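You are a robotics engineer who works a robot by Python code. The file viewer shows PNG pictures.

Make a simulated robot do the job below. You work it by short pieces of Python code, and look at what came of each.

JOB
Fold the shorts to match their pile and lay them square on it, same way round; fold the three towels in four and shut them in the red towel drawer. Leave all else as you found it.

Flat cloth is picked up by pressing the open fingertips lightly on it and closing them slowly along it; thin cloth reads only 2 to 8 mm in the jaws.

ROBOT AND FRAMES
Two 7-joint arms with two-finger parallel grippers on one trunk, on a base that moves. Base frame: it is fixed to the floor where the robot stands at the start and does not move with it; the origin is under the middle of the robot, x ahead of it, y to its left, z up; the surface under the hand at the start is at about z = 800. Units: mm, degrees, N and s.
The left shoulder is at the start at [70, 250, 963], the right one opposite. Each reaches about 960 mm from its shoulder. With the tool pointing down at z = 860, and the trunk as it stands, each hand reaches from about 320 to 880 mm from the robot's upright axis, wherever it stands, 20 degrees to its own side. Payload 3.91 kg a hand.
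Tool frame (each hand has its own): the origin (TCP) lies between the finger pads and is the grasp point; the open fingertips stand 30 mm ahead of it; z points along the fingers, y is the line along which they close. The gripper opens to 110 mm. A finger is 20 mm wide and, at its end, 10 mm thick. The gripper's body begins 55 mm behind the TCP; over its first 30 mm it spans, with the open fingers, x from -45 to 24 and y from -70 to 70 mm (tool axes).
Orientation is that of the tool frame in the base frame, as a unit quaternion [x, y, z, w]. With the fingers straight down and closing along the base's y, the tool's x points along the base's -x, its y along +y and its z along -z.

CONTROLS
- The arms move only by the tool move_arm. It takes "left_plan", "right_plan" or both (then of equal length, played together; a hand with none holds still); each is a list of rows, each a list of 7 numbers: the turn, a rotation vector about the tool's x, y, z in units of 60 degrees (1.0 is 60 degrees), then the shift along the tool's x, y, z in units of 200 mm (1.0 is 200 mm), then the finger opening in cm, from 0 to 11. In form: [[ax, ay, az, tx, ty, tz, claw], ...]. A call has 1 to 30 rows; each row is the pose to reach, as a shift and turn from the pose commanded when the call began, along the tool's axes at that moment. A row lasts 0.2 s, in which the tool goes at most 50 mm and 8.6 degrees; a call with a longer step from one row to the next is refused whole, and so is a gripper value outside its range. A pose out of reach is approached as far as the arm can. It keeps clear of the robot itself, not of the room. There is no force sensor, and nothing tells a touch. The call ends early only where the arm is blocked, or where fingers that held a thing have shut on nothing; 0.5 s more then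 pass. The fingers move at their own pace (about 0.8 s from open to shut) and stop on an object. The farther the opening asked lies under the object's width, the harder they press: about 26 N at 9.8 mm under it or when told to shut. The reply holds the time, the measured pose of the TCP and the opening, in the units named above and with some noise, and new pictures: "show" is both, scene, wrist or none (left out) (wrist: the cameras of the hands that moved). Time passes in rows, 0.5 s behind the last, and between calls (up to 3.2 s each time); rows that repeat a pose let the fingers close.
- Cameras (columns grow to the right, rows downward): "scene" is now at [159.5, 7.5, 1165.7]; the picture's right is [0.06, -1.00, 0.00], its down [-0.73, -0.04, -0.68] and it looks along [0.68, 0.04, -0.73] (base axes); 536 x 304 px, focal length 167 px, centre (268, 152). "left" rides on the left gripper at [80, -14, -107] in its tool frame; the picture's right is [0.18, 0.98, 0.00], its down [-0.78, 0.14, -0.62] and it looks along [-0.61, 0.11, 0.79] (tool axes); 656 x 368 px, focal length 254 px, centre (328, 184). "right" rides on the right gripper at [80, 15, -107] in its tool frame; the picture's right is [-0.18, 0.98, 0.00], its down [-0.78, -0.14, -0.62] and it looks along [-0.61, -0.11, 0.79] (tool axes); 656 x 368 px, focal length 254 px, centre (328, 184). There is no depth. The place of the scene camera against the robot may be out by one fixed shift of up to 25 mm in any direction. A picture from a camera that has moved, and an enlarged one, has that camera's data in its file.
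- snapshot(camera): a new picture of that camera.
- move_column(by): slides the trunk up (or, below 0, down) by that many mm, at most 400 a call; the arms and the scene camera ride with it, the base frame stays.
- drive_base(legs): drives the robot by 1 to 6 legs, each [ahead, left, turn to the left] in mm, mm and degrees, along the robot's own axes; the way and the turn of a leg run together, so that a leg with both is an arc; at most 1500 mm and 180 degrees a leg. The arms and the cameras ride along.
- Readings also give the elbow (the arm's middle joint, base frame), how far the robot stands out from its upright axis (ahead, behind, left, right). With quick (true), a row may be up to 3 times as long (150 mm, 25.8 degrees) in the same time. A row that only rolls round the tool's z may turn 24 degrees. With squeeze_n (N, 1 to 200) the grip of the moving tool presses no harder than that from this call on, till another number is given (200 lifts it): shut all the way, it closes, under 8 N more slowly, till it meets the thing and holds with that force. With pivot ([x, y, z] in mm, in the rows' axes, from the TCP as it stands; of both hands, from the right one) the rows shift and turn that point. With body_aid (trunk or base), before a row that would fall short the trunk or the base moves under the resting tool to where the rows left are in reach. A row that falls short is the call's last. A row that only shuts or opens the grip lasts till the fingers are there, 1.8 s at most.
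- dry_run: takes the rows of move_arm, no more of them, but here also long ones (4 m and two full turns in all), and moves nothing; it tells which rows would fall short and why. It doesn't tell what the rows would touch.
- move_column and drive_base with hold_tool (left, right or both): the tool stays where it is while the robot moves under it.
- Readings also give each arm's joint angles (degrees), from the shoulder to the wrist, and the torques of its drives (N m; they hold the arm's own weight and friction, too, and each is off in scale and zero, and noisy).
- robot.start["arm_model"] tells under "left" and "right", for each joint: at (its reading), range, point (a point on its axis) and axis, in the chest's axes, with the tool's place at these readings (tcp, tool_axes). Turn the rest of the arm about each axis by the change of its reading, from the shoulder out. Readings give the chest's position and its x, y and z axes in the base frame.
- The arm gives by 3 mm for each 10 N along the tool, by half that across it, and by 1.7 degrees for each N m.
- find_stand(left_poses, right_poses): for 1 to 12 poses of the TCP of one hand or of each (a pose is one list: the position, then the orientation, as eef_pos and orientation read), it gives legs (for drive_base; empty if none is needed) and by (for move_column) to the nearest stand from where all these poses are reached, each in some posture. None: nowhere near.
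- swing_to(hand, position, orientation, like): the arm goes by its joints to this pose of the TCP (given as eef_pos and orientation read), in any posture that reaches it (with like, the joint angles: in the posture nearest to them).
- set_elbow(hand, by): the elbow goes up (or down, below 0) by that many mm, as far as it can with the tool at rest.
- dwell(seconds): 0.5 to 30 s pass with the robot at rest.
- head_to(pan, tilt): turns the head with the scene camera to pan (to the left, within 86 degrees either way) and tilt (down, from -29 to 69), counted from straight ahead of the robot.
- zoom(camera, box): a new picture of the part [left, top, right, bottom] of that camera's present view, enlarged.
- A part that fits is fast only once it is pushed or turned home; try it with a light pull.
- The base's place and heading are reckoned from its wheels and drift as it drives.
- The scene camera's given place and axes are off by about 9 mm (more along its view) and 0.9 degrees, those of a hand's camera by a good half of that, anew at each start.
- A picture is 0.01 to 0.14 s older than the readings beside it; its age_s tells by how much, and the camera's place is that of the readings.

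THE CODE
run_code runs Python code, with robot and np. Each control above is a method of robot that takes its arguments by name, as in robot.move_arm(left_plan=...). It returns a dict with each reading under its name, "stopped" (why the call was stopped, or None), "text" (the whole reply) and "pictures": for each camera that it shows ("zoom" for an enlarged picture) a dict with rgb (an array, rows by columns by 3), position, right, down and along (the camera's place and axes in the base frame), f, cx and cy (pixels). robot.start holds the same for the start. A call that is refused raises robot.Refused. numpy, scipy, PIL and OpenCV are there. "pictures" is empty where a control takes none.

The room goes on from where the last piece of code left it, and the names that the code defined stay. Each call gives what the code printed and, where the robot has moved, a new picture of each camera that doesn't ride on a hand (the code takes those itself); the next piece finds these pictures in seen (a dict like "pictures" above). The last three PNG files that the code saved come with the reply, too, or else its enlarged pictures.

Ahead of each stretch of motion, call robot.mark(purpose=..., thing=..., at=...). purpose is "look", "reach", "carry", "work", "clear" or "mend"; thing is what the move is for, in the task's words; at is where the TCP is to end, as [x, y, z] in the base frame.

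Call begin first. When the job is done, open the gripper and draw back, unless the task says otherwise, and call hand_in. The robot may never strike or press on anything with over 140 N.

Request:
begin()

```text
The code runs in /workdir/runs/start0.
t: 0.0
left_eef_pos: [472.2, 364.4, 850.5]
left_orientation: [-0.002, 1.0, 0.004, 0.001]
left_gripper_width: 110.0
left_joint angles: [-26.6, 124.3, 24.1, 119.8, -66.4, 70.0, -139.1]
left_joint torques: [13.13, 11.9, 7.35, -5.07, -0.13, -0.06, 0.01]
left_elbow: [190.1, 576.0, 1162.2]
right_eef_pos: [499.8, -28.1, 887.5]
right_orientation: [0.002, 1.0, -0.002, -0.004]
right_gripper_width: 110.0
right_joint angles: [98.8, 23.4, -82.5, 106.2, -78.9, 98.3, -95.6]
right_joint torques: [16.97, 0.16, 6.53, -0.65, 0.08, -0.13, 0.06]
right_elbow: [440.0, -391.0, 1023.2]
trunk travel left (down, up): [-398.0, 542.0]
robot x, y, heading: [1.0, 1.1, -0.2]
stands out: [540.0, 290.0, 670.0, 460.0]
chest position: [3.4, 1.2, 962.5]
chest axes: [[1.0, 0.0, -0.0035], [0.0, 1.0, -0.0011], [0.0035, 0.0011, 1.0]]
head pan, tilt: [3.4, 46.9]
at 0 s; pictures: scene
```

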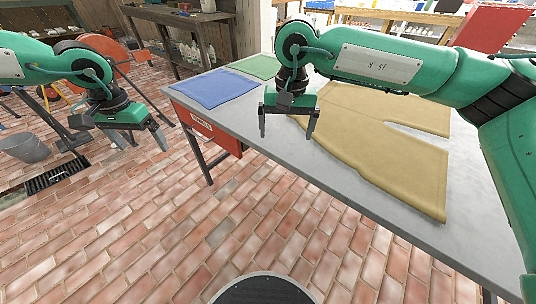

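```python
import numpy as np, json
from PIL import Image
print(robot.start.keys())
print(robot.start['text'])
print(json.dumps(robot.start['arm_model'], default=lambda o: o.tolist() if hasattr(o,'tolist') else str(o)))
def save(p,name,scale=1):
    im=Image.fromarray(np.asarray(p['rgb']).astype(np.uint8))
    if scale!=1: im=im.resize((int(im.width*scale),int(im.height*scale)),Image.LANCZOS)
    im.save(name)
S={}
for c in ['scene','left','right']:
    r=robot.snapshot(camera=c)
    p=r['pictures'][c]; S[c]=p
    print(c,{k:v for k,v in p.items() if k!='rgb'})
    save(p,c+'.png',2.5 if c=='scene' else 2)
```

```text
dict_keys(['stopped', 'text', 't', 'left_eef_pos', 'left_orientation', 'left_gripper_width', 'left_joint angles', 'left_joint torques', 'left_elbow', 'right_eef_pos', 'right_orientation', 'right_gripper_width', 'right_joint angles', 'right_joint torques', 'right_elbow', 'trunk travel left (down, up)', 'robot x, y, heading', 'stands out', 'chest position', 'chest axes', 'head pan, tilt', 'pictures', 'arm_model'])
t: 0.0
left_eef_pos: [472.2, 364.4, 850.5]
left_orientation: [-0.002, 1.0, 0.004, 0.001]
left_gripper_width: 110.0
left_joint angles: [-26.6, 124.3, 24.1, 119.8, -66.4, 70.0, -139.1]
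left_joint torques: [13.13, 11.9, 7.35, -5.07, -0.13, -0.06, 0.01]
left_elbow: [190.1, 576.0, 1162.2]
right_eef_pos: [499.8, -28.1, 887.5]
right_orientation: [0.002, 1.0, -0.002, -0.004]
right_gripper_width: 110.0
right_joint angles: [98.8, 23.4, -82.5, 106.2, -78.9, 98.3, -95.6]
right_joint torques: [16.97, 0.16, 6.53, -0.65, 0.08, -0.13, 0.06]
right_elbow: [440.0, -391.0, 1023.2]
trunk travel left (down, up): [-398.0, 542.0]
robot x, y, heading: [1.0, 1.1, -0.2]
stands out: [540.0, 290.0, 670.0, 460.0]
chest position: [3.4, 1.2, 962.5]
chest axes: [[1.0, 0.0, -0.0035], [0.0, 1.0, -0.0011], [0.0035, 0.0011, 1.0]]
head pan, tilt: [3.4, 46.9]
{"left": {"at": [-26.59, 124.29, 24.1, 119.83, -66.45, 70.0, -139.1], "range": [[-66.0, 170.0], [-23.0, 147.0], [-147.0, 147.0], [2.0, 144.0], [-164.0, 164.0], [-115.0, 115.0], [-172.0, 172.0]], "point": [[66.6, 173.3, 0.8], [66.6, 248.9, 0.8], [96.7, 348.0, 61.5], [186.1, 574.6, 201.0], [284.8, 514.4, 168.3], [464.6, 360.9, 82.4], [465.1, 361.4, 27.4]], "axis": [[0.0, -1.0, -0.0011], [0.8958, 0.0005, -0.4445], [-0.2504, -0.8256, -0.5056], [0.0306, 0.5152, -0.8565], [-0.7149, 0.6102, 0.3415], [0.6526, 0.7576, 0.0125], [-0.0085, -0.0092, 0.9999]], "slides": [false, false, false, false, false, false, false], "tcp": [466.2, 362.6, -107.6], "tool_axes": [[-1.0, -0.0027, -0.0085], [-0.0028, 1.0, 0.0091], [0.0085, 0.0092, -0.9999]]}, "right": {"at": [98.82, 23.38, -82.53, 106.18, -78.9, 98.29, -95.62], "range": [[-66.0, 170.0], [-23.0, 147.0], [-147.0, 147.0], [2.0, 144.0], [-164.0, 164.0], [-115.0, 115.0], [-172.0, 172.0]], "point": [[66.6, -175.5, 0.4], [66.6, -251.1, 0.3], [175.4, -298.7, 17.5], [436.6, -391.7, 61.5], [468.0, -277.6, 82.3], [493.4, -29.9, 118.5], [493.4, -30.0, 63.5]], "axis": [[0.0, -1.0, -0.0011], [0.1568, 0.0011, -0.9876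], [0.9065, -0.397, 0.1435], [-0.2064, -0.1205, 0.971], [0.101, 0.9845, 0.1436], [-0.9948, 0.1021, -0.0005], [0.0004, -0.0007, -1.0]], "slides": [false, false, false, false, false, false, false], "tcp": [493.5, -30.1, -71.5], "tool_axes": [[-1.0, 0.0042, -0.0004], [0.0042, 1.0, -0.0007], [0.0004, -0.0007, -1.0]]}}
scene {'position': array([ 159.5,    7.5, 1165.7]), 'right': array([ 5.940e-02, -9.982e-01,  9.000e-04]), 'down': array([-0.7313, -0.0441, -0.6806]), 'along': array([ 0.6795,  0.0398, -0.7326]), 'f': 166.8, 'cx': 268.0, 'cy': 152.0, 'age_s': 0.025}
left {'position': array([391. , 350.7, 958.6]), 'right': array([-0.1822,  0.9833,  0.0047]), 'down': array([0.7742, 0.1405, 0.6172]), 'along': array([ 0.6062,  0.1161, -0.7868]), 'f': 253.9, 'cx': 328.0, 'cy': 184.0, 'age_s': 0.022}
right {'position': array([420.4, -12.8, 996.1]), 'right': array([ 0.1813,  0.9834, -0.0058]), 'down': array([ 0.7793, -0.14  ,  0.6109]), 'along': array([ 0.5999, -0.1153, -0.7918]), 'f': 253.9, 'cx': 328.0, 'cy': 184.0, 'age_s': 0.047}
at 0 s; pictures: scene.png, left.png, right.png
```

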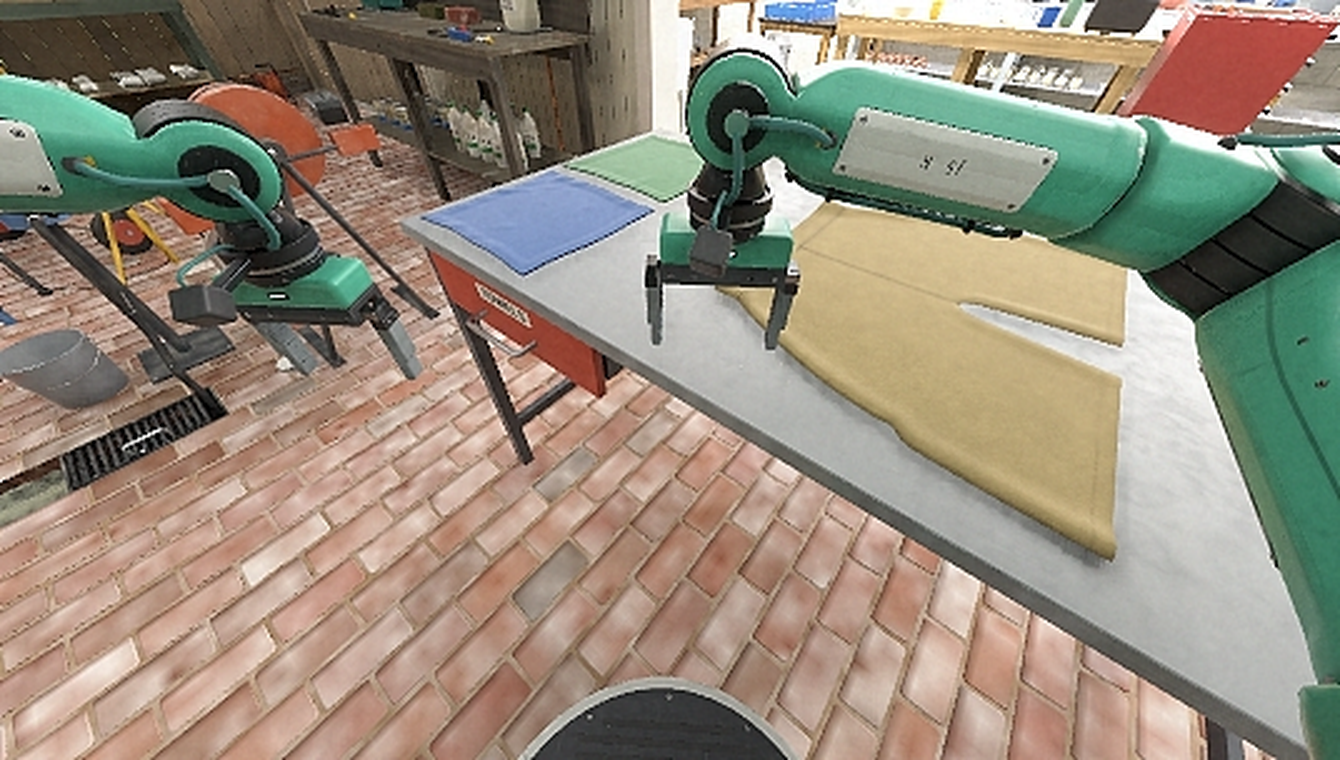

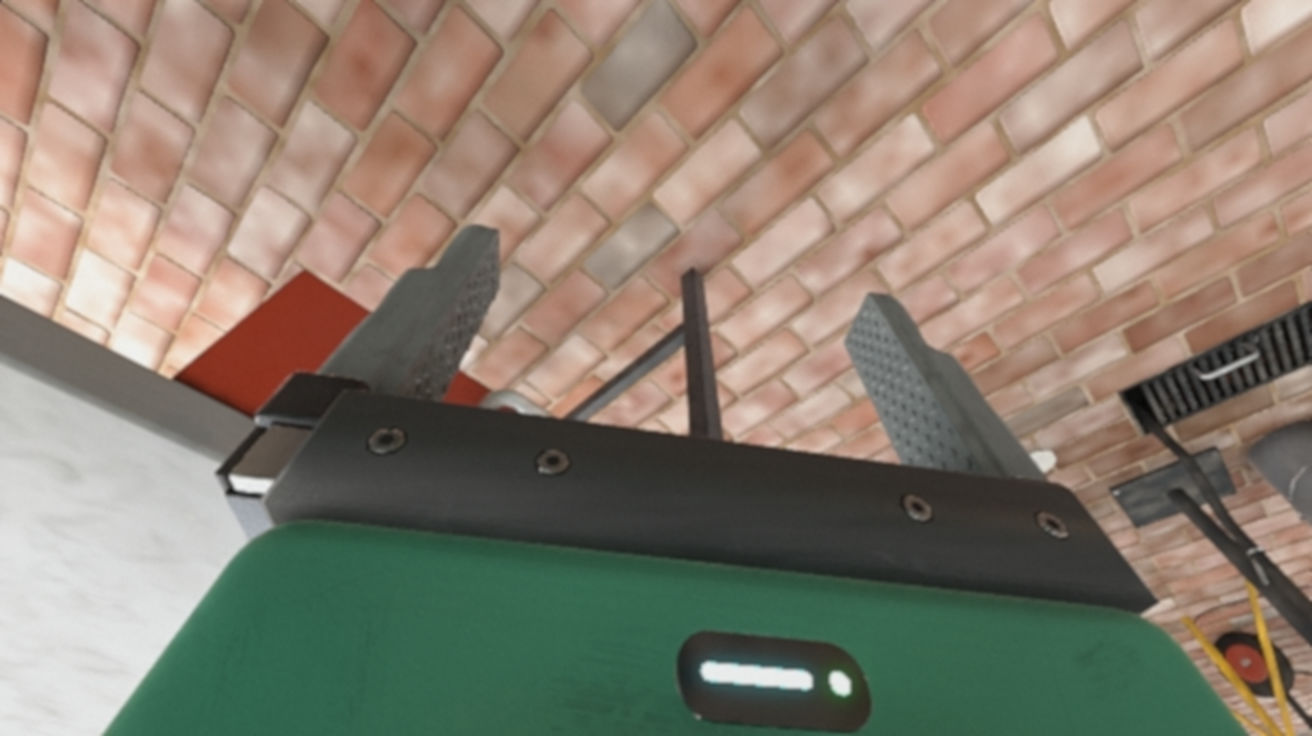

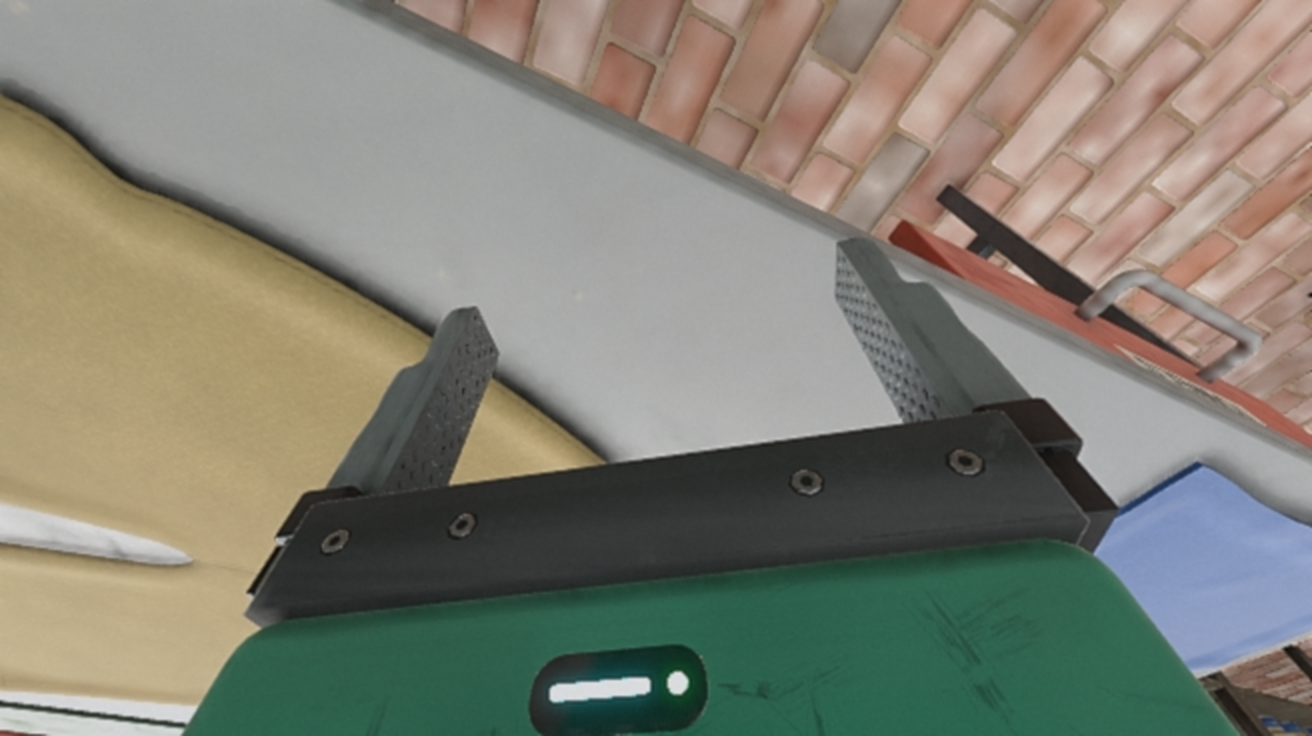

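```python
def ray(p,u,v):
    d=np.array(p['along'])+np.array(p['right'])*(u-p['cx'])/p['f']+np.array(p['down'])*(v-p['cy'])/p['f']
    return np.array(p['position'],float),d/np.linalg.norm(d)
def onz(p,u,v,z=800):
    o,d=ray(p,u,v); return o+d*(z-o[2])/d[2]
def proj(p,X):
    d=np.array(X,float)-np.array(p['position']); 
    a=d@np.array(p['along'])
    return np.array([p['cx']+p['f']*(d@np.array(p['right']))/a,p['cy']+p['f']*(d@np.array(p['down']))/a])
np.set_printoptions(precision=1,suppress=True,linewidth=150)
p=S['scene']
for n,(u,v) in dict(corner=(402,222),e1=(700,390),e2=(1000,568),e3=(1290,735),far=(655,130),b1=(422,217),b2=(523,273),b3=(655,210),b4=(553,170),s1=(1114,556),s2=(1120,378),s3=(1124,345),cr=(960,304),w1=(720,290),w2=(828,203)).items():
    print(n,onz(p,u/2.5,v/2.5))
z=robot.zoom(camera='scene',box=[150,30,330,150]); save(z['pictures']['zoom'],'z1.png')
z=robot.zoom(camera='scene',box=[290,0,536,150]); save(z['pictures']['zoom'],'z2.png')
print(z['pictures']['zoom']['rgb'].shape)
```

```text
corner [866.1 544.6 800. ]
e1 [484.9  -8.6 800. ]
e2 [ 299.2 -263.6  800. ]
e3 [ 200. -406.  800.]
far [1416.6  122.6  800. ]
b1 [887.6 516.9 800. ]
b2 [713.8 271.5 800. ]
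b3 [943.2  82.8 800. ]
b4 [1126.1  328.2  800. ]
s1 [ 315.3 -366.4  800. ]
s2 [ 534.6 -513.3  800. ]
s3 [ 596.3 -558.1  800. ]
cr [ 673.3 -381.3  800. ]
w1 [686.9 -36.4 800. ]
w2 [ 994.6 -256.2  800. ]
(304, 536, 3)
at 0 s; pictures: z1.png, z2.png
```

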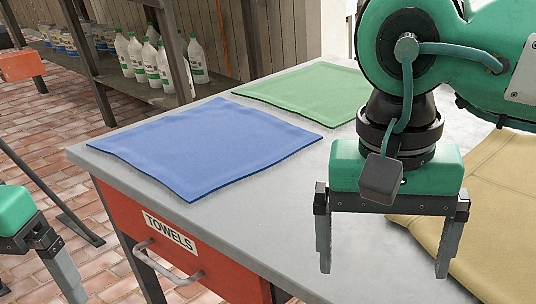

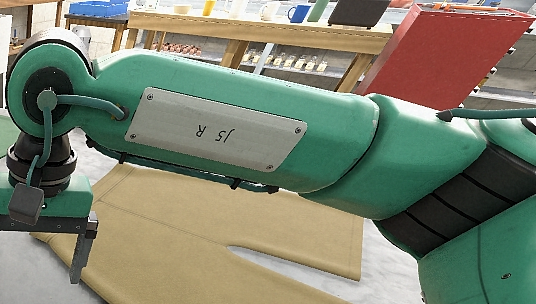

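```python
robot.mark(purpose="look",thing="the pile and the third towel",at=[499.8,-28.1,887.5])
r=robot.head_to(pan=-55,tilt=38)
print(r['text'])
p=r['pictures']['scene']; S['s2']=p; save(p,'scene.png',2.5)
```

```text
t: 1.7
left_eef_pos: [472.3, 364.1, 850.3]
left_orientation: [-0.002, 1.0, 0.003, 0.0]
left_gripper_width: 110.0
left_joint angles: [-26.7, 124.3, 24.1, 119.8, -66.4, 70.0, -139.1]
left_joint torques: [13.31, 11.49, 7.42, -4.96, -0.11, -0.09, 0.01]
left_elbow: [190.9, 576.1, 1161.9]
right_eef_pos: [499.8, -28.2, 887.7]
right_orientation: [0.002, 1.0, -0.002, -0.004]
right_gripper_width: 110.0
right_joint angles: [98.8, 23.4, -82.5, 106.1, -78.8, 98.4, -95.6]
right_joint torques: [16.95, 0.3, 6.59, -0.66, 0.16, -0.16, 0.06]
right_elbow: [439.9, -390.0, 1023.1]
trunk travel left (down, up): [-398.0, 542.0]
robot x, y, heading: [1.0, 1.1, -0.2]
stands out: [540.0, 290.0, 670.0, 460.0]
chest position: [3.4, 1.1, 962.5]
chest axes: [[1.0, 0.0, -0.0035], [0.0, 1.0, -0.0011], [0.0035, 0.0011, 1.0]]
head pan, tilt: [-54.9, 38.0]
at 2 s; pictures: scene, scene.png
```

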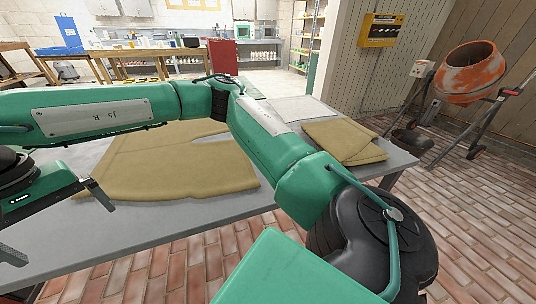

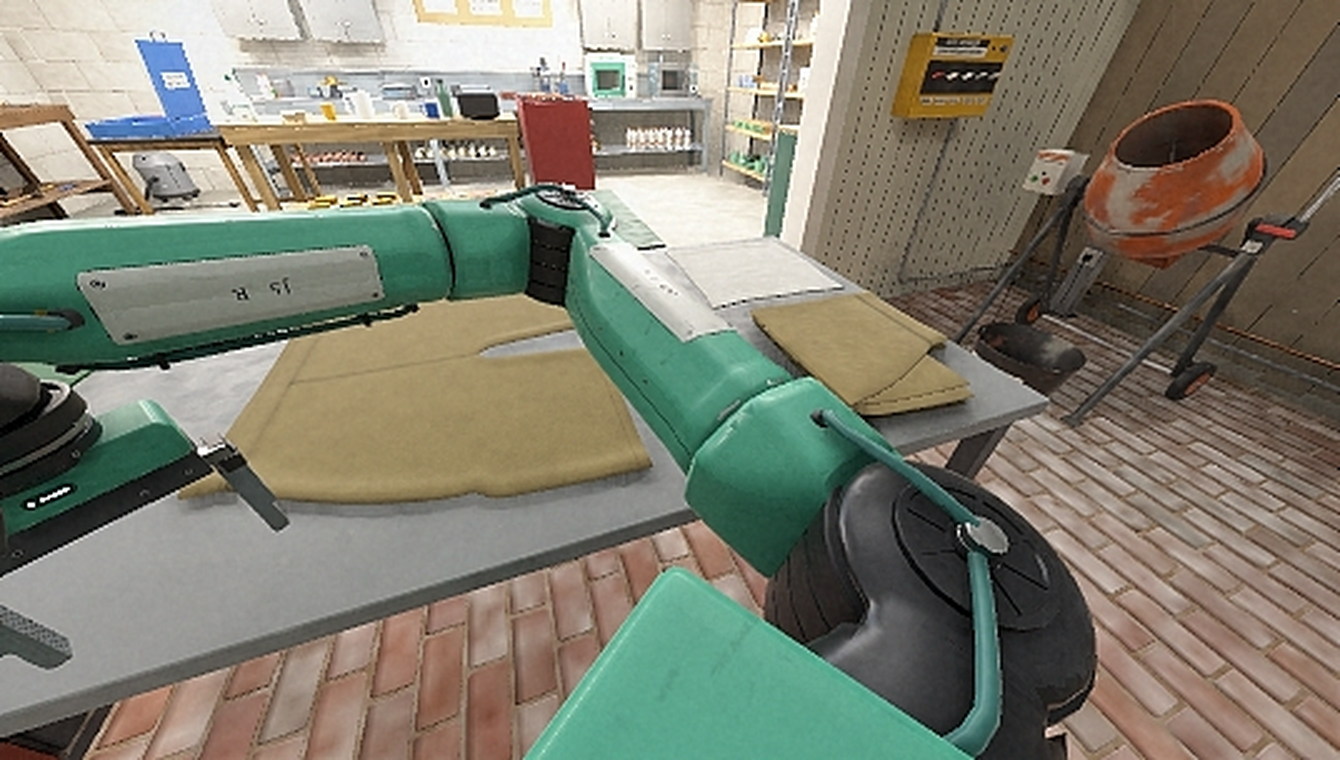

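```python
print({k:v for k,v in p.items() if k!='rgb'})
z=robot.zoom(camera='scene',box=[292,105,402,175]); save(z['pictures']['zoom'],'z1.png',2); Z1=z['pictures']['zoom']
z=robot.zoom(camera='scene',box=[230,60,360,135]); save(z['pictures']['zoom'],'z2.png',2)
z=robot.zoom(camera='scene',box=[60,105,280,215]); save(z['pictures']['zoom'],'z3.png',2)
for n,(u,v) in dict(corner=(1048,400),far=(775,237),w1=(712,306),w2=(843,285),w3=(770,240),w4=(668,250),p1=(753,312),p2=(868,292),p3=(970,396),p4=(862,415),s1=(652,465),w=(180,495),cr=(480,352),e=(400,602),e2=(0,710)).items():
    print(n,onz(p,u/2.5,v/2.5))
```

```text
{'position': array([ 120.9,  -93.8, 1183.3]), 'right': array([-0.8, -0.6,  0. ]), 'down': array([-0.4,  0.5, -0.8]), 'along': array([ 0.5, -0.6, -0.6]), 'f': 166.8, 'cx': 268.0, 'cy': 152.0, 'age_s': 0.046}
corner [ -60.7 -767.1  800. ]
far [  528.7 -1164.1   800. ]
w1 [ 468.7 -732.7  800. ]
w2 [ 290.5 -974.   800. ]
w3 [  530.  -1135.2   800. ]
w4 [ 706.6 -921.7  800. ]
p1 [ 393.4 -757.1  800. ]
p2 [ 238.5 -970.6  800. ]
p3 [  30.6 -713.2  800. ]
p4 [ 145.8 -583.   800. ]
s1 [ 325.1 -349.8  800. ]
w [722.7 -17.  800. ]
cr [ 696.4 -377.6  800. ]
e [413.2 -96.2 800. ]
e2 [577.9 113.9 800. ]
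at 2 s; pictures: z1.png, z2.png, z3.png
```

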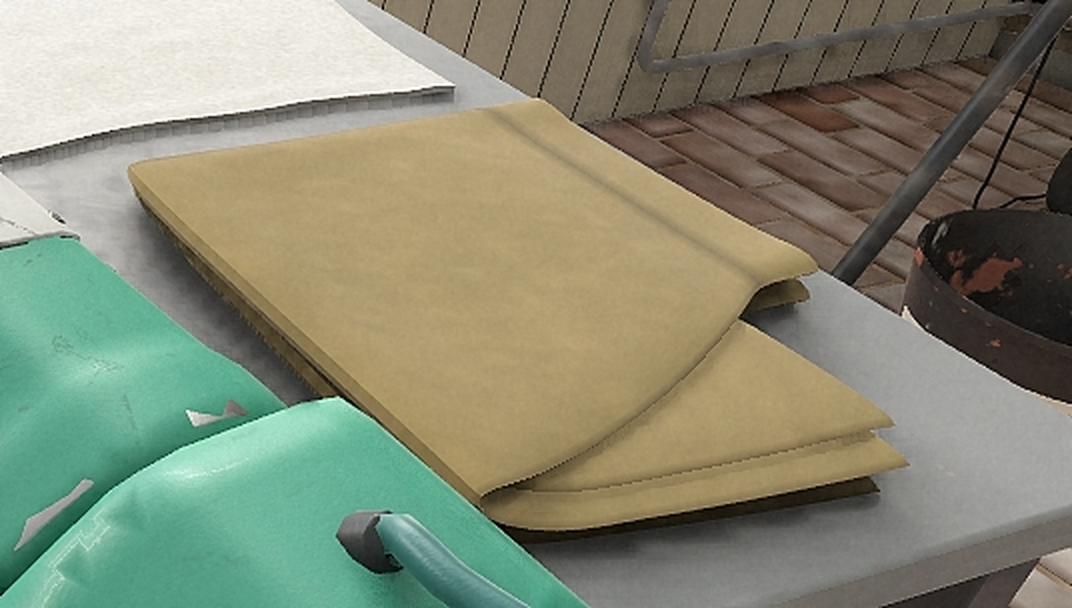

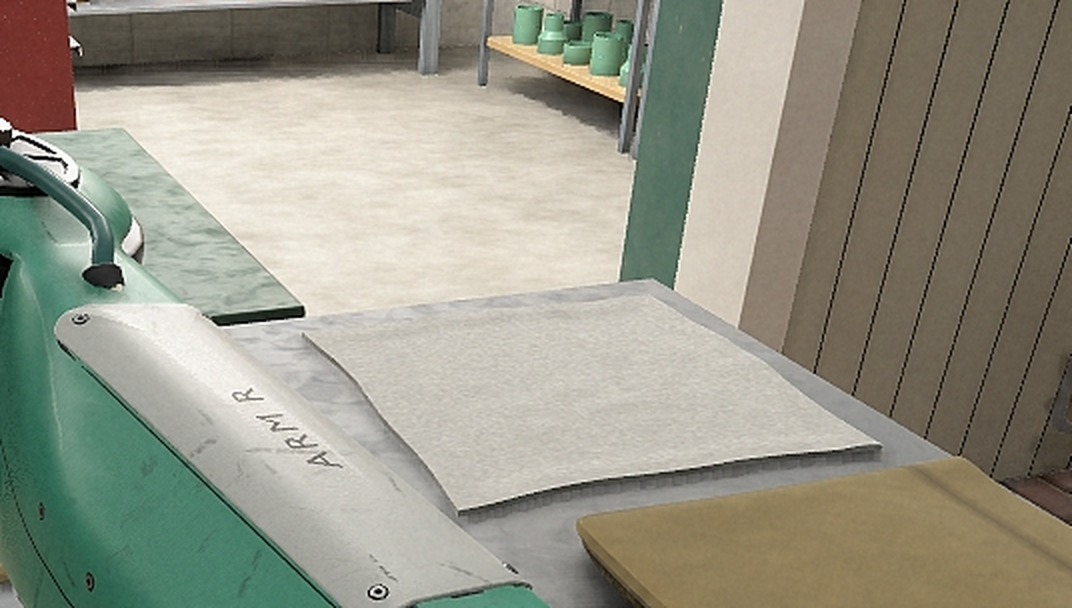

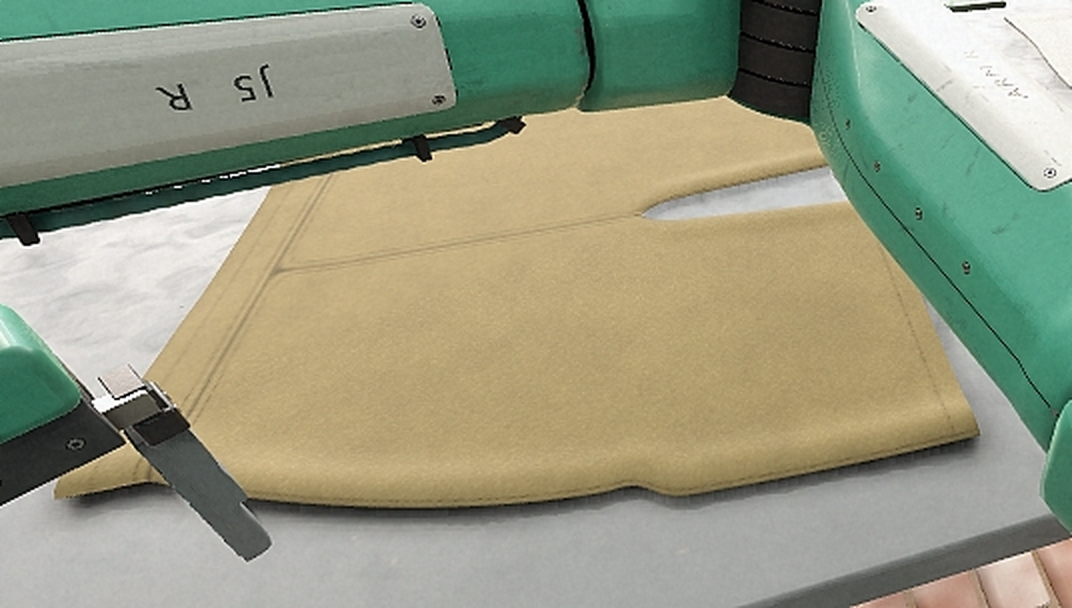

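```python
robot.mark(purpose="reach",thing="the shorts",at=[499.8,-28.1,1137.5])
r=robot.move_column(by=250)
r=robot.head_to(pan=0,tilt=64)
print(r['text'])
p=r['pictures']['scene']; S['s3']=p; save(p,'scene.png',2.5)
np.set_printoptions(precision=3,suppress=True,linewidth=150)
print({k:v for k,v in p.items() if k!='rgb'})
np.set_printoptions(precision=1,suppress=True,linewidth=150)
```

```text
t: 7.0
left_eef_pos: [472.2, 364.9, 1100.2]
left_orientation: [-0.002, 1.0, 0.003, 0.0]
left_gripper_width: 110.0
left_joint angles: [-26.6, 124.1, 24.1, 119.9, -66.5, 70.1, -139.1]
left_joint torques: [12.71, 12.16, 7.51, -5.13, -0.2, -0.15, -0.04]
left_elbow: [190.0, 577.1, 1412.0]
right_eef_pos: [500.3, -27.8, 1136.9]
right_orientation: [0.002, 1.0, -0.002, -0.004]
right_gripper_width: 110.0
right_joint angles: [98.7, 23.3, -82.4, 106.2, -78.9, 98.4, -95.5]
right_joint torques: [17.11, 0.36, 6.49, -0.54, 0.11, -0.14, 0.08]
right_elbow: [440.1, -390.1, 1272.0]
trunk travel left (down, up): [-648.0, 292.0]
robot x, y, heading: [1.0, 1.1, -0.2]
stands out: [550.0, 290.0, 670.0, 460.0]
chest position: [4.2, 1.5, 1212.8]
chest axes: [[1.0, 0.0, -0.0035], [0.0, 1.0, -0.0011], [0.0035, 0.0011, 1.0]]
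head pan, tilt: [0.0, 63.9]
{'position': array([ 133.4,    1.5, 1388.4]), 'right': array([-0.001, -1.   ,  0.001]), 'down': array([-0.9  , -0.   , -0.436]), 'along': array([ 0.436, -0.001, -0.9  ]), 'f': 166.8, 'cx': 268.0, 'cy': 152.0, 'age_s': 0.04}
at 7 s; pictures: scene, scene.png
```

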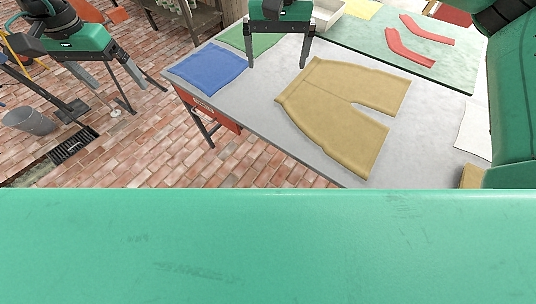

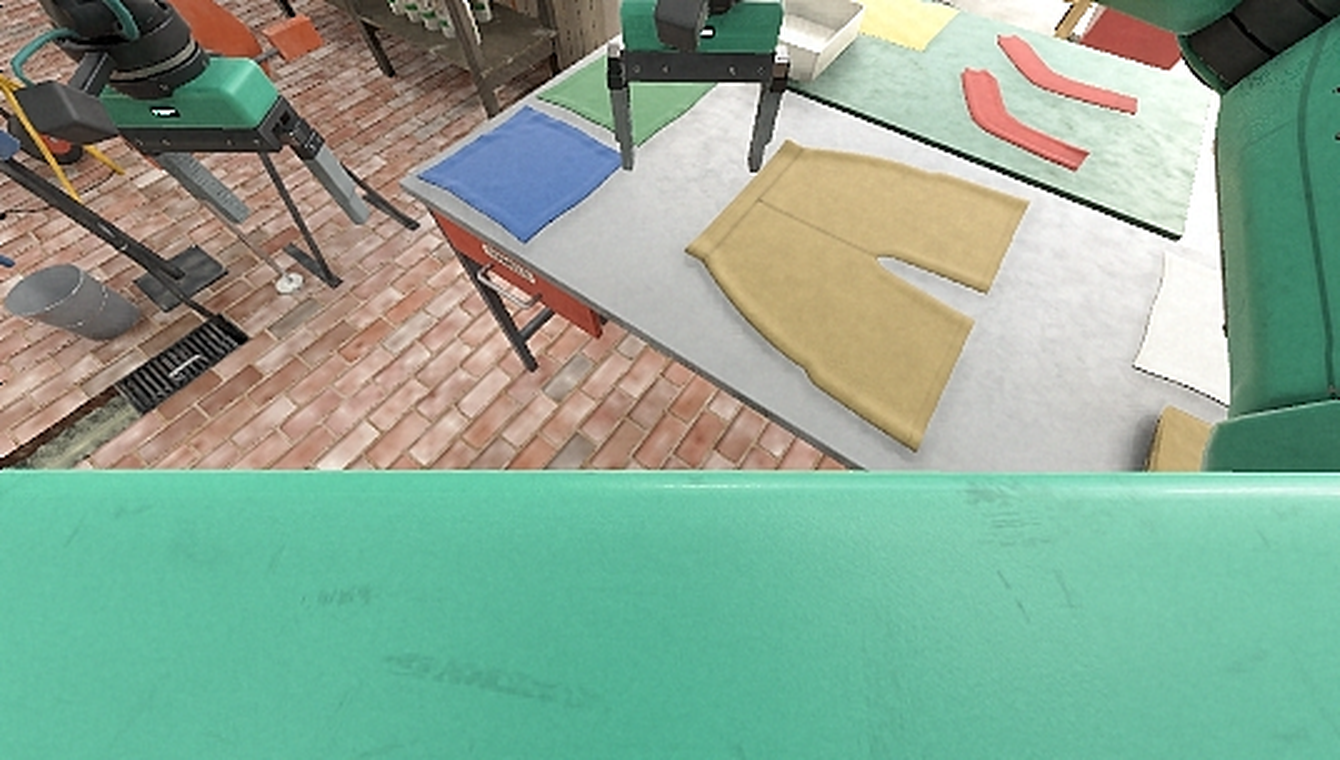

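```python
import cv2
TH=np.radians(-35.0)
def axes(th): return np.array([np.cos(th),np.sin(th),0]),np.array([-np.sin(th),np.cos(th),0])
EA,EL=axes(TH)
def W(a,l,z): return EA*a+EL*l+np.array([0,0,z])
def T(X): return np.array([X@EA,X@EL,X[2]])
def topdown(pics,arange,lrange,z=803,s=1.0,grid=50):
    if isinstance(pics,dict): pics=[pics]
    a=np.arange(arange[1],arange[0],-1/s); l=np.arange(lrange[1],lrange[0],-1/s)
    L,A=np.meshgrid(l,a)
    X=A[...,None]*EA+L[...,None]*EL+np.array([0,0,z])
    out=np.zeros(A.shape+(3,),np.uint8)
    for p in pics:
        d=X-np.array(p['position']); dep=d@np.array(p['along'])
        u=p['cx']+p['f']*(d@np.array(p['right']))/dep-0.5; v=p['cy']+p['f']*(d@np.array(p['down']))/dep-0.5
        h,w=p['rgb'].shape[:2]
        ok=(dep>0)&(u>=0)&(u<=w-1)&(v>=0)&(v<=h-1)
        im=cv2.remap(np.asarray(p['rgb']).astype(np.uint8),u.astype(np.float32),v.astype(np.float32),cv2.INTER_CUBIC)
        out[ok]=im[ok]
    out=np.ascontiguousarray(out)
    if grid:
        ov=out.copy()
        for g in np.arange(np.ceil(arange[0]/grid)*grid,arange[1],grid):
            y=int(round((arange[1]-g)*s)); cv2.line(ov,(0,y),(out.shape[1],y),(255,0,0),1)
        for g in np.arange(np.ceil(lrange[0]/grid)*grid,lrange[1],grid):
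            x=int(round((lrange[1]-g)*s)); cv2.line(ov,(x,0),(x,out.shape[0]),(255,0,0),1)
        out=cv2.addWeighted(ov,0.25,out,0.75,0)
        for g in np.arange(np.ceil(arange[0]/grid)*grid,arange[1],grid):
            y=int(round((arange[1]-g)*s)); cv2.putText(out,str(int(g)),(2,y+4),0,0.4,(0,0,255),1)
        for g in np.arange(np.ceil(lrange[0]/grid)*grid,lrange[1],grid):
            x=int(round((lrange[1]-g)*s)); cv2.putText(out,str(int(g)),(x-14,12),0,0.4,(0,0,255),1)
    return out
def tiles(box,cam='scene',w=134):
    h=w*304/536 if cam=='scene' else w*368/656
    out=[]
    nx=int(np.ceil((box[2]-box[0])/(w-4))); ny=int(np.ceil((box[3]-box[1])/(h-4)))
    WW,HH=(536,304) if cam=='scene' else (656,368)
    for i in range(nx):
        for j in range(ny):
            x0=min(max(box[0]+i*(w-4),0),WW-w); y0=min(max(box[1]+j*(h-4),0),HH-h)
            out.append(robot.zoom(camera=cam,box=[int(x0),int(y0),int(x0+w),int(y0+h)])['pictures']['zoom'])
    return out
t3=tiles([150,0,500,190])
Image.fromarray(topdown([p]+t3,(350,1750),(-700,1000),s=0.8,grid=100)).save('top.png')
z=robot.zoom(camera='scene',box=[300,0,400,56]); save(z['pictures']['zoom'],'z1.png',2)
z=robot.zoom(camera='scene',box=[160,15,310,100]); save(z['pictures']['zoom'],'z2.png',2)
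```

```text
at 7 s; pictures: top.png, z1.png, z2.png
```

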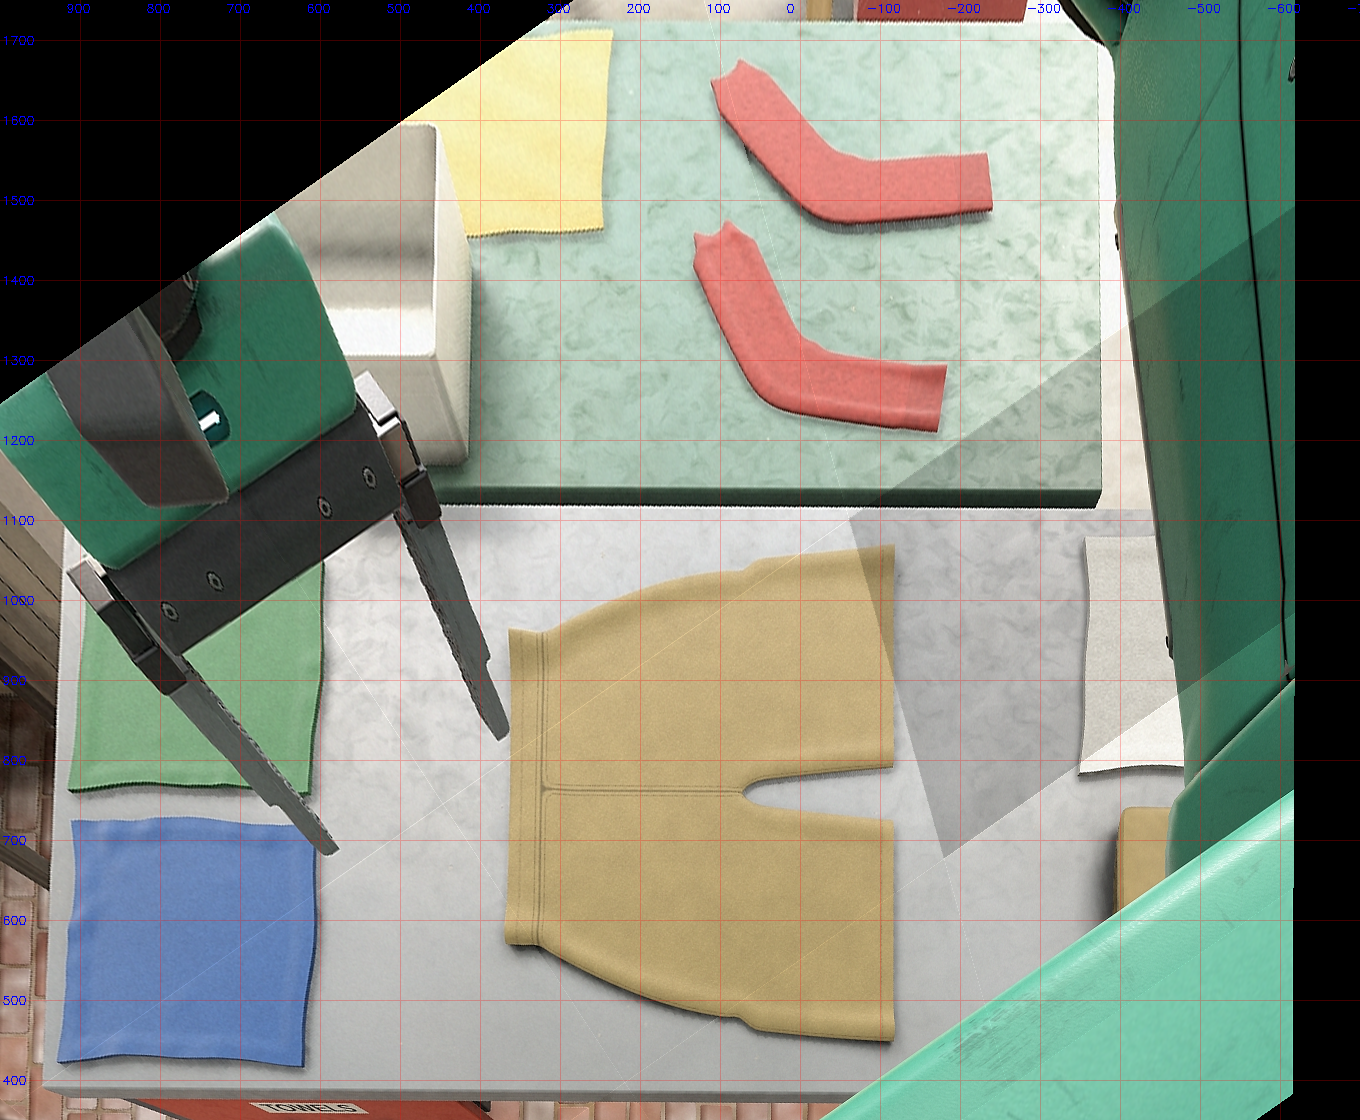

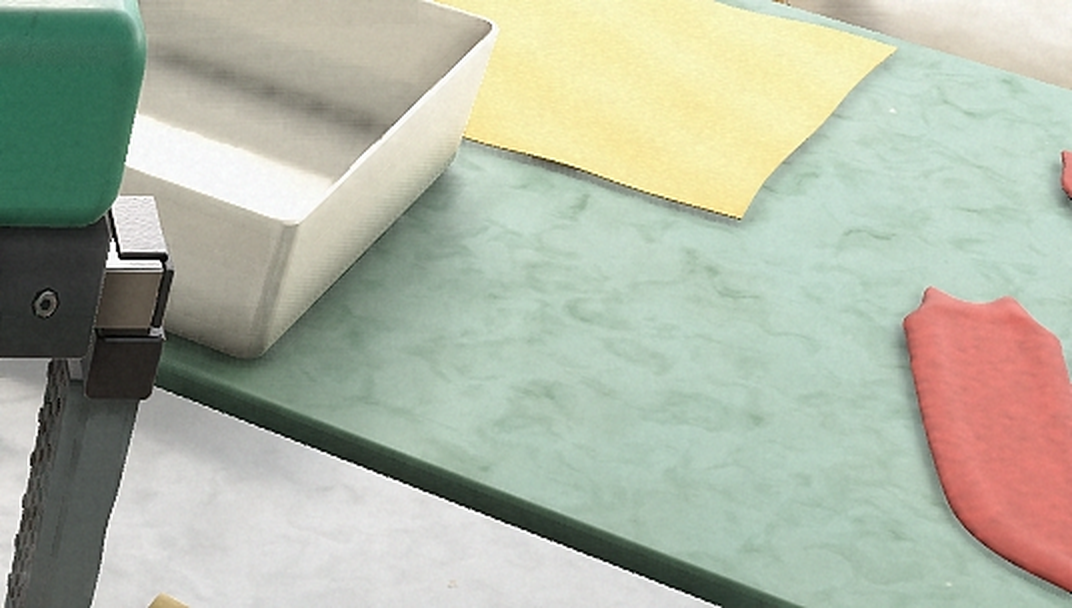

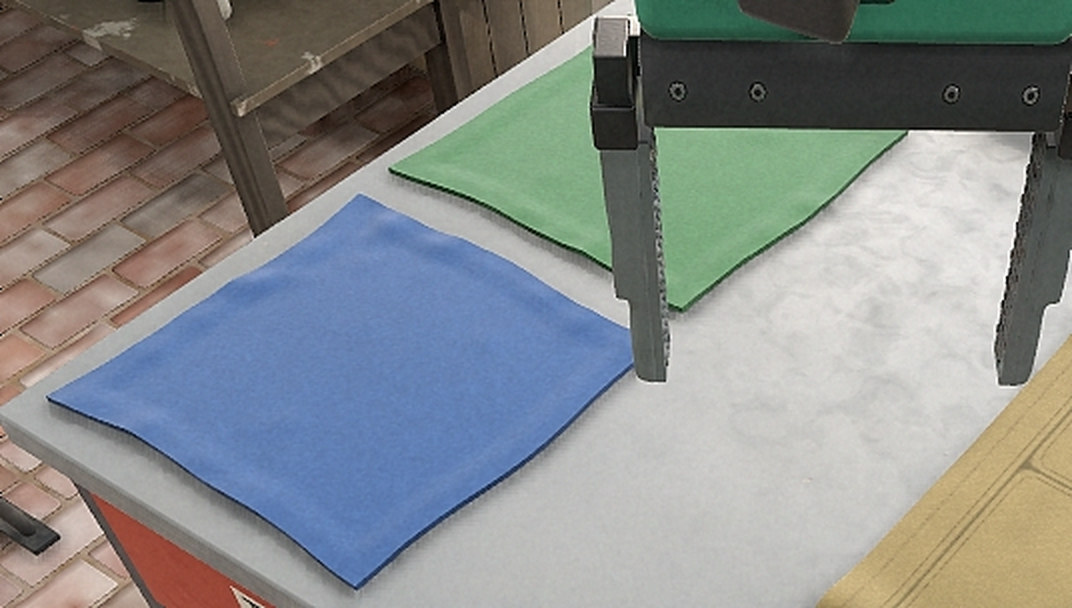

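```python
from scipy.spatial.transform import Rotation as Rot, Slerp
from scipy.optimize import least_squares
AM=robot.start['arm_model']
def fk(h,q,allp=False):
    m=AM[h]; R=np.eye(3); t=np.zeros(3); pts=[]
    for i in range(7):
        p0=np.array(m['point'][i]); ax=np.array(m['axis'][i]); ax=ax/np.linalg.norm(ax)
        pts.append(R@p0+t)
        Ri=Rot.from_rotvec(ax*np.radians(q[i]-m['at'][i])).as_matrix()
        t=R@(p0-Ri@p0)+t; R=R@Ri
    P=R@np.array(m['tcp'])+t; Rt=R@np.array(m['tool_axes']).T
    return (P,Rt,np.array(pts)) if allp else (P,Rt)
def ik(h,P,R,q0,w=0.02):
    lo,hi=np.array(AM[h]['range']).T
    def f(q):
        p,r=fk(h,q); return np.r_[p-P,Rot.from_matrix(r@R.T).as_rotvec()*300,(q-q0)*w]
    s=least_squares(f,np.clip(q0,lo+2.1,hi-2.1),bounds=(lo+2,hi-2))
    return s.x,np.linalg.norm(s.fun[:6])
R0=np.array([[-1,0,0],[0,1,0],[0,0,-1.]])
def tool(yaw=0,pitch=0,roll=0):
    # in a frame with x ahead: yaw about vertical; pitch>0: fingers point ahead (about tool y); roll>0: fingers point to the left
    return Rot.from_euler('z',yaw,degrees=True).as_matrix()@Rot.from_euler('y',-pitch,degrees=True).as_matrix()@Rot.from_euler('x',roll,degrees=True).as_matrix()@R0
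print(tool(0,30)[:,2],tool(0,0,30)[:,2])
last=r
for h in ['left','right']:
    q=np.array(last[h+'_joint angles']); P,R,pts=fk(h,q,True); print(h,P+last['chest position'],last[h+'_eef_pos'])
def test(h,stand,cz,poses,q0):
    a0,l0,yw=stand; Rz=Rot.from_euler('z',yw,degrees=True).as_matrix(); q=np.array(q0,float)
    for tip,R in poses:
        P=np.array(tip)-30*R[:,2]
        Pc=Rz.T@(P-np.array([a0,l0,cz])); q,e=ik(h,Pc-np.array([7,0,0]),Rz.T@R,q)
        print(h,tip,'err %.1f'%e,q.round(0),'elbow',fk(h,q,True)[2][3].round(0))
for stand in [(185,125,0),(185,150,10)]:
  for pt in [0,15,25]:
    print(stand,pt)
    test('left',stand,1213,[((950,320,800),tool(0,pt)),((763,320,990),tool(0,30)),((580,320,810),tool(0,40))],last['left_joint angles'])
    test('right',stand,1213,[((1055,-75,800),tool(0,pt)),((763,-75,1080),tool(0,30)),((470,-75,810),tool(0,40))],last['right_joint angles'])
```

```text
[ 0.5  0.  -0.9] [ 0.   0.5 -0.9]
left [ 469.6  364.4 1104.6] [472.2, 364.9, 1100.2]
right [ 497.1  -28.1 1141.2] [500.3, -27.8, 1136.9]
(185, 125, 0) 0
left (950, 320, 800) err 184.9 [ -64.  145.   34.   94.  -67.   38. -140.] elbow [374. 469. 134.]
left (763, 320, 990) err 0.0 [ -57.  141.   44.  124. -116.   53.  -87.] elbow [344. 487. 164.]
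left (580, 320, 810) err 97.6 [ -64.  145.   20.  142. -162.   55.  -46.] elbow [372. 473. 131.]
right (1055, -75, 800) err 43.3 [  76.    1.  -93.   10.  -90.   72. -170.] elbow [ 455. -239.  -95.]
right (763, -75, 1080) err 0.0 [  89.   50.  -79.  123. -114.   90. -109.] elbow [ 339. -545.   -2.]
right (470, -75, 810) err 63.0 [  75.   14. -145.  142. -162.  108.  -32.] elbow [ 440. -338. -116.]
(185, 125, 0) 15
left (950, 320, 800) err 161.4 [ -64.  145.   32.   97.  -86.   29. -124.] elbow [374. 469. 133.]
left (763, 320, 990) err 0.0 [ -54.  144.   40.  124. -115.   50.  -85.] elbow [344. 472. 185.]
left (580, 320, 810) err 97.6 [ -64.  145.   20.  142. -162.   55.  -46.] elbow [372. 473. 131.]
right (1055, -75, 800) err 0.1 [  75.    4.  -94.   17.  -93.   60. -166.] elbow [ 454. -260. -102.]
right (763, -75, 1080) err 0.0 [  92.   50.  -83.  123. -113.   87. -108.] elbow [ 337. -546.   15.]
right (470, -75, 810) err 63.0 [  75.   14. -145.  142. -162.  108.  -32.] elbow [ 440. -338. -116.]
(185, 125, 0) 25
left (950, 320, 800) err 152.2 [ -64.  145.   31.  100. -106.   25. -106.] elbow [373. 470. 133.]
left (763, 320, 990) err 0.0 [ -53.  145.   39.  124. -115.   49.  -84.] elbow [344. 468. 189.]
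left (580, 320, 810) err 97.6 [ -64.  145.   20.  142. -162.   55.  -46.] elbow [372. 473. 131.]
right (1055, -75, 800) err 0.0 [  76.   15.  -99.   40. -103.   50. -147.] elbow [ 446. -336.  -97.]
right (763, -75, 1080) err 0.0 [  99.   51.  -91.  123. -111.   83. -106.] elbow [ 333. -547.   43.]
right (470, -75, 810) err 63.0 [  75.   14. -145.  142. -162.  108.  -32.] elbow [ 440. -338. -116.]
(185, 150, 10) 0
left (950, 320, 800) err 276.1 [ -64.  145.   42.  100.  -73.   37. -138.] elbow [374. 467. 136.]
left (763, 320, 990) err 52.9 [ -64.  145.   57.  120. -113.   52.  -97.] elbow [374. 465. 140.]
left (580, 320, 810) err 129.1 [ -64.  145.   27.  142. -162.   50.  -55.] elbow [373. 471. 132.]
right (1055, -75, 800) err 9.1 [  75.   17.  -90.   16.  -90.   74. -170.] elbow [ 443. -347.  -98.]
right (763, -75, 1080) err 0.0 [  87.   69.  -76.  131. -112.   89. -110.] elbow [ 229. -617.   -4.]
right (470, -75, 810) err 94.3 [  68.   22. -145.  142. -162.  113.  -27.] elbow [ 409. -393. -153.]
(185, 150, 10) 15
left (950, 320, 800) err 252.6 [ -64.  145.   41.  103.  -90.   30. -125.] elbow [374. 468. 135.]
left (763, 320, 990) err 52.9 [ -64.  145.   57.  120. -113.   52.  -97.] elbow [374. 465. 140.]
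left (580, 320, 810) err 129.1 [ -64.  145.   27.  142. -162.   50.  -55.] elbow [373. 471. 132.]
right (1055, -75, 800) err 0.0 [  76.   31.  -95.   46.  -98.   59. -151.] elbow [ 409. -438.  -89.]
right (763, -75, 1080) err 0.0 [  93.   69.  -83.  131. -111.   87. -109.] elbow [ 226. -618.   12.]
right (470, -75, 810) err 94.3 [  68.   22. -145.  142. -162.  113.  -27.] elbow [ 409. -393. -153.]
(185, 150, 10) 25
left (950, 320, 800) err 242.1 [ -64.  145.   39.  105. -106.   26. -112.] elbow [374. 468. 135.]
left (763, 320, 990) err 52.9 [ -64.  145.   57.  120. -113.   52.  -97.] elbow [374. 465. 140.]
left (580, 320, 810) err 129.1 [ -64.  145.   27.  142. -162.   50.  -55.] elbow [373. 471. 132.]
right (1055, -75, 800) err 0.0 [  76.   36.  -99.   57. -108.   49. -139.] elbow [ 391. -470.  -83.]
right (763, -75, 1080) err 0.0 [  97.   69.  -88.  131. -111.   86. -108.] elbow [ 224. -619.   21.]
right (470, -75, 810) err 94.3 [  68.   22. -145.  142. -162.  113.  -27.] elbow [ 409. -393. -153.]
at 7 s; pictures: none, as the robot has not moved
```

```python
def pose(r,h): return np.array(r[h+'_eef_pos'],float),Rot.from_quat(r[h+'_orientation']).as_matrix()
def mark_pts(p,pts,scale=2,col=(255,0,0)):
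    im=cv2.resize(np.asarray(p['rgb']).astype(np.uint8),None,fx=scale,fy=scale,interpolation=cv2.INTER_CUBIC)
    for X in pts:
        u=proj(p,X)*scale
        if np.all(np.abs(u)<1e4): cv2.drawMarker(im,(int(u[0]),int(u[1])),col,cv2.MARKER_CROSS,9,1)
    return im
def tippts(r,h):
    P,R=pose(r,h); w=r[h+'_gripper_width']/2
    return [P+R@np.array([x,s*(w+d),30]) for s in(-1,1) for d in (0,10) for x in (-7,7)]
for (u,v) in [(335,0),(600,118),(880,252)]: print('edge right cam',T(onz(S['right'],u/2,v/2)))
for (u,v) in [(0,368),(200,455)]: print('edge left cam',T(onz(S['left'],u/2,v/2)))
for (u,v) in [(190,561),(1200,462),(130,182)]: print('right cam crotch, blue corner, notch',T(onz(S['right'],u/2,v/2,804)))
zr=robot.zoom(camera='scene',box=[235,25,325,76])['pictures']['zoom']
zl=robot.zoom(camera='scene',box=[70,50,160,101])['pictures']['zoom']
Image.fromarray(mark_pts(zr,tippts(last,'right'))).save('z1.png')
Image.fromarray(mark_pts(zl,tippts(last,'left'))).save('z2.png')
Image.fromarray(np.vstack([mark_pts(S['right'],tippts(robot.start,'right')),mark_pts(S['left'],tippts(robot.start,'left'))])).save('z3.png')
```

```text
edge right cam [399.4 140.4 800. ]
edge right cam [396.5 228.1 800. ]
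edge right cam [395.8 351.4 800. ]
edge left cam [389.5 419.  800. ]
edge left cam [388.8 490.5 800. ]
right cam crotch, blue corner, notch [771.8  71.7 804. ]
right cam crotch, blue corner, notch [420.5 591.2 804. ]
right cam crotch, blue corner, notch [489.6  75.7 804. ]
at 7 s; pictures: z1.png, z2.png, z3.png
```

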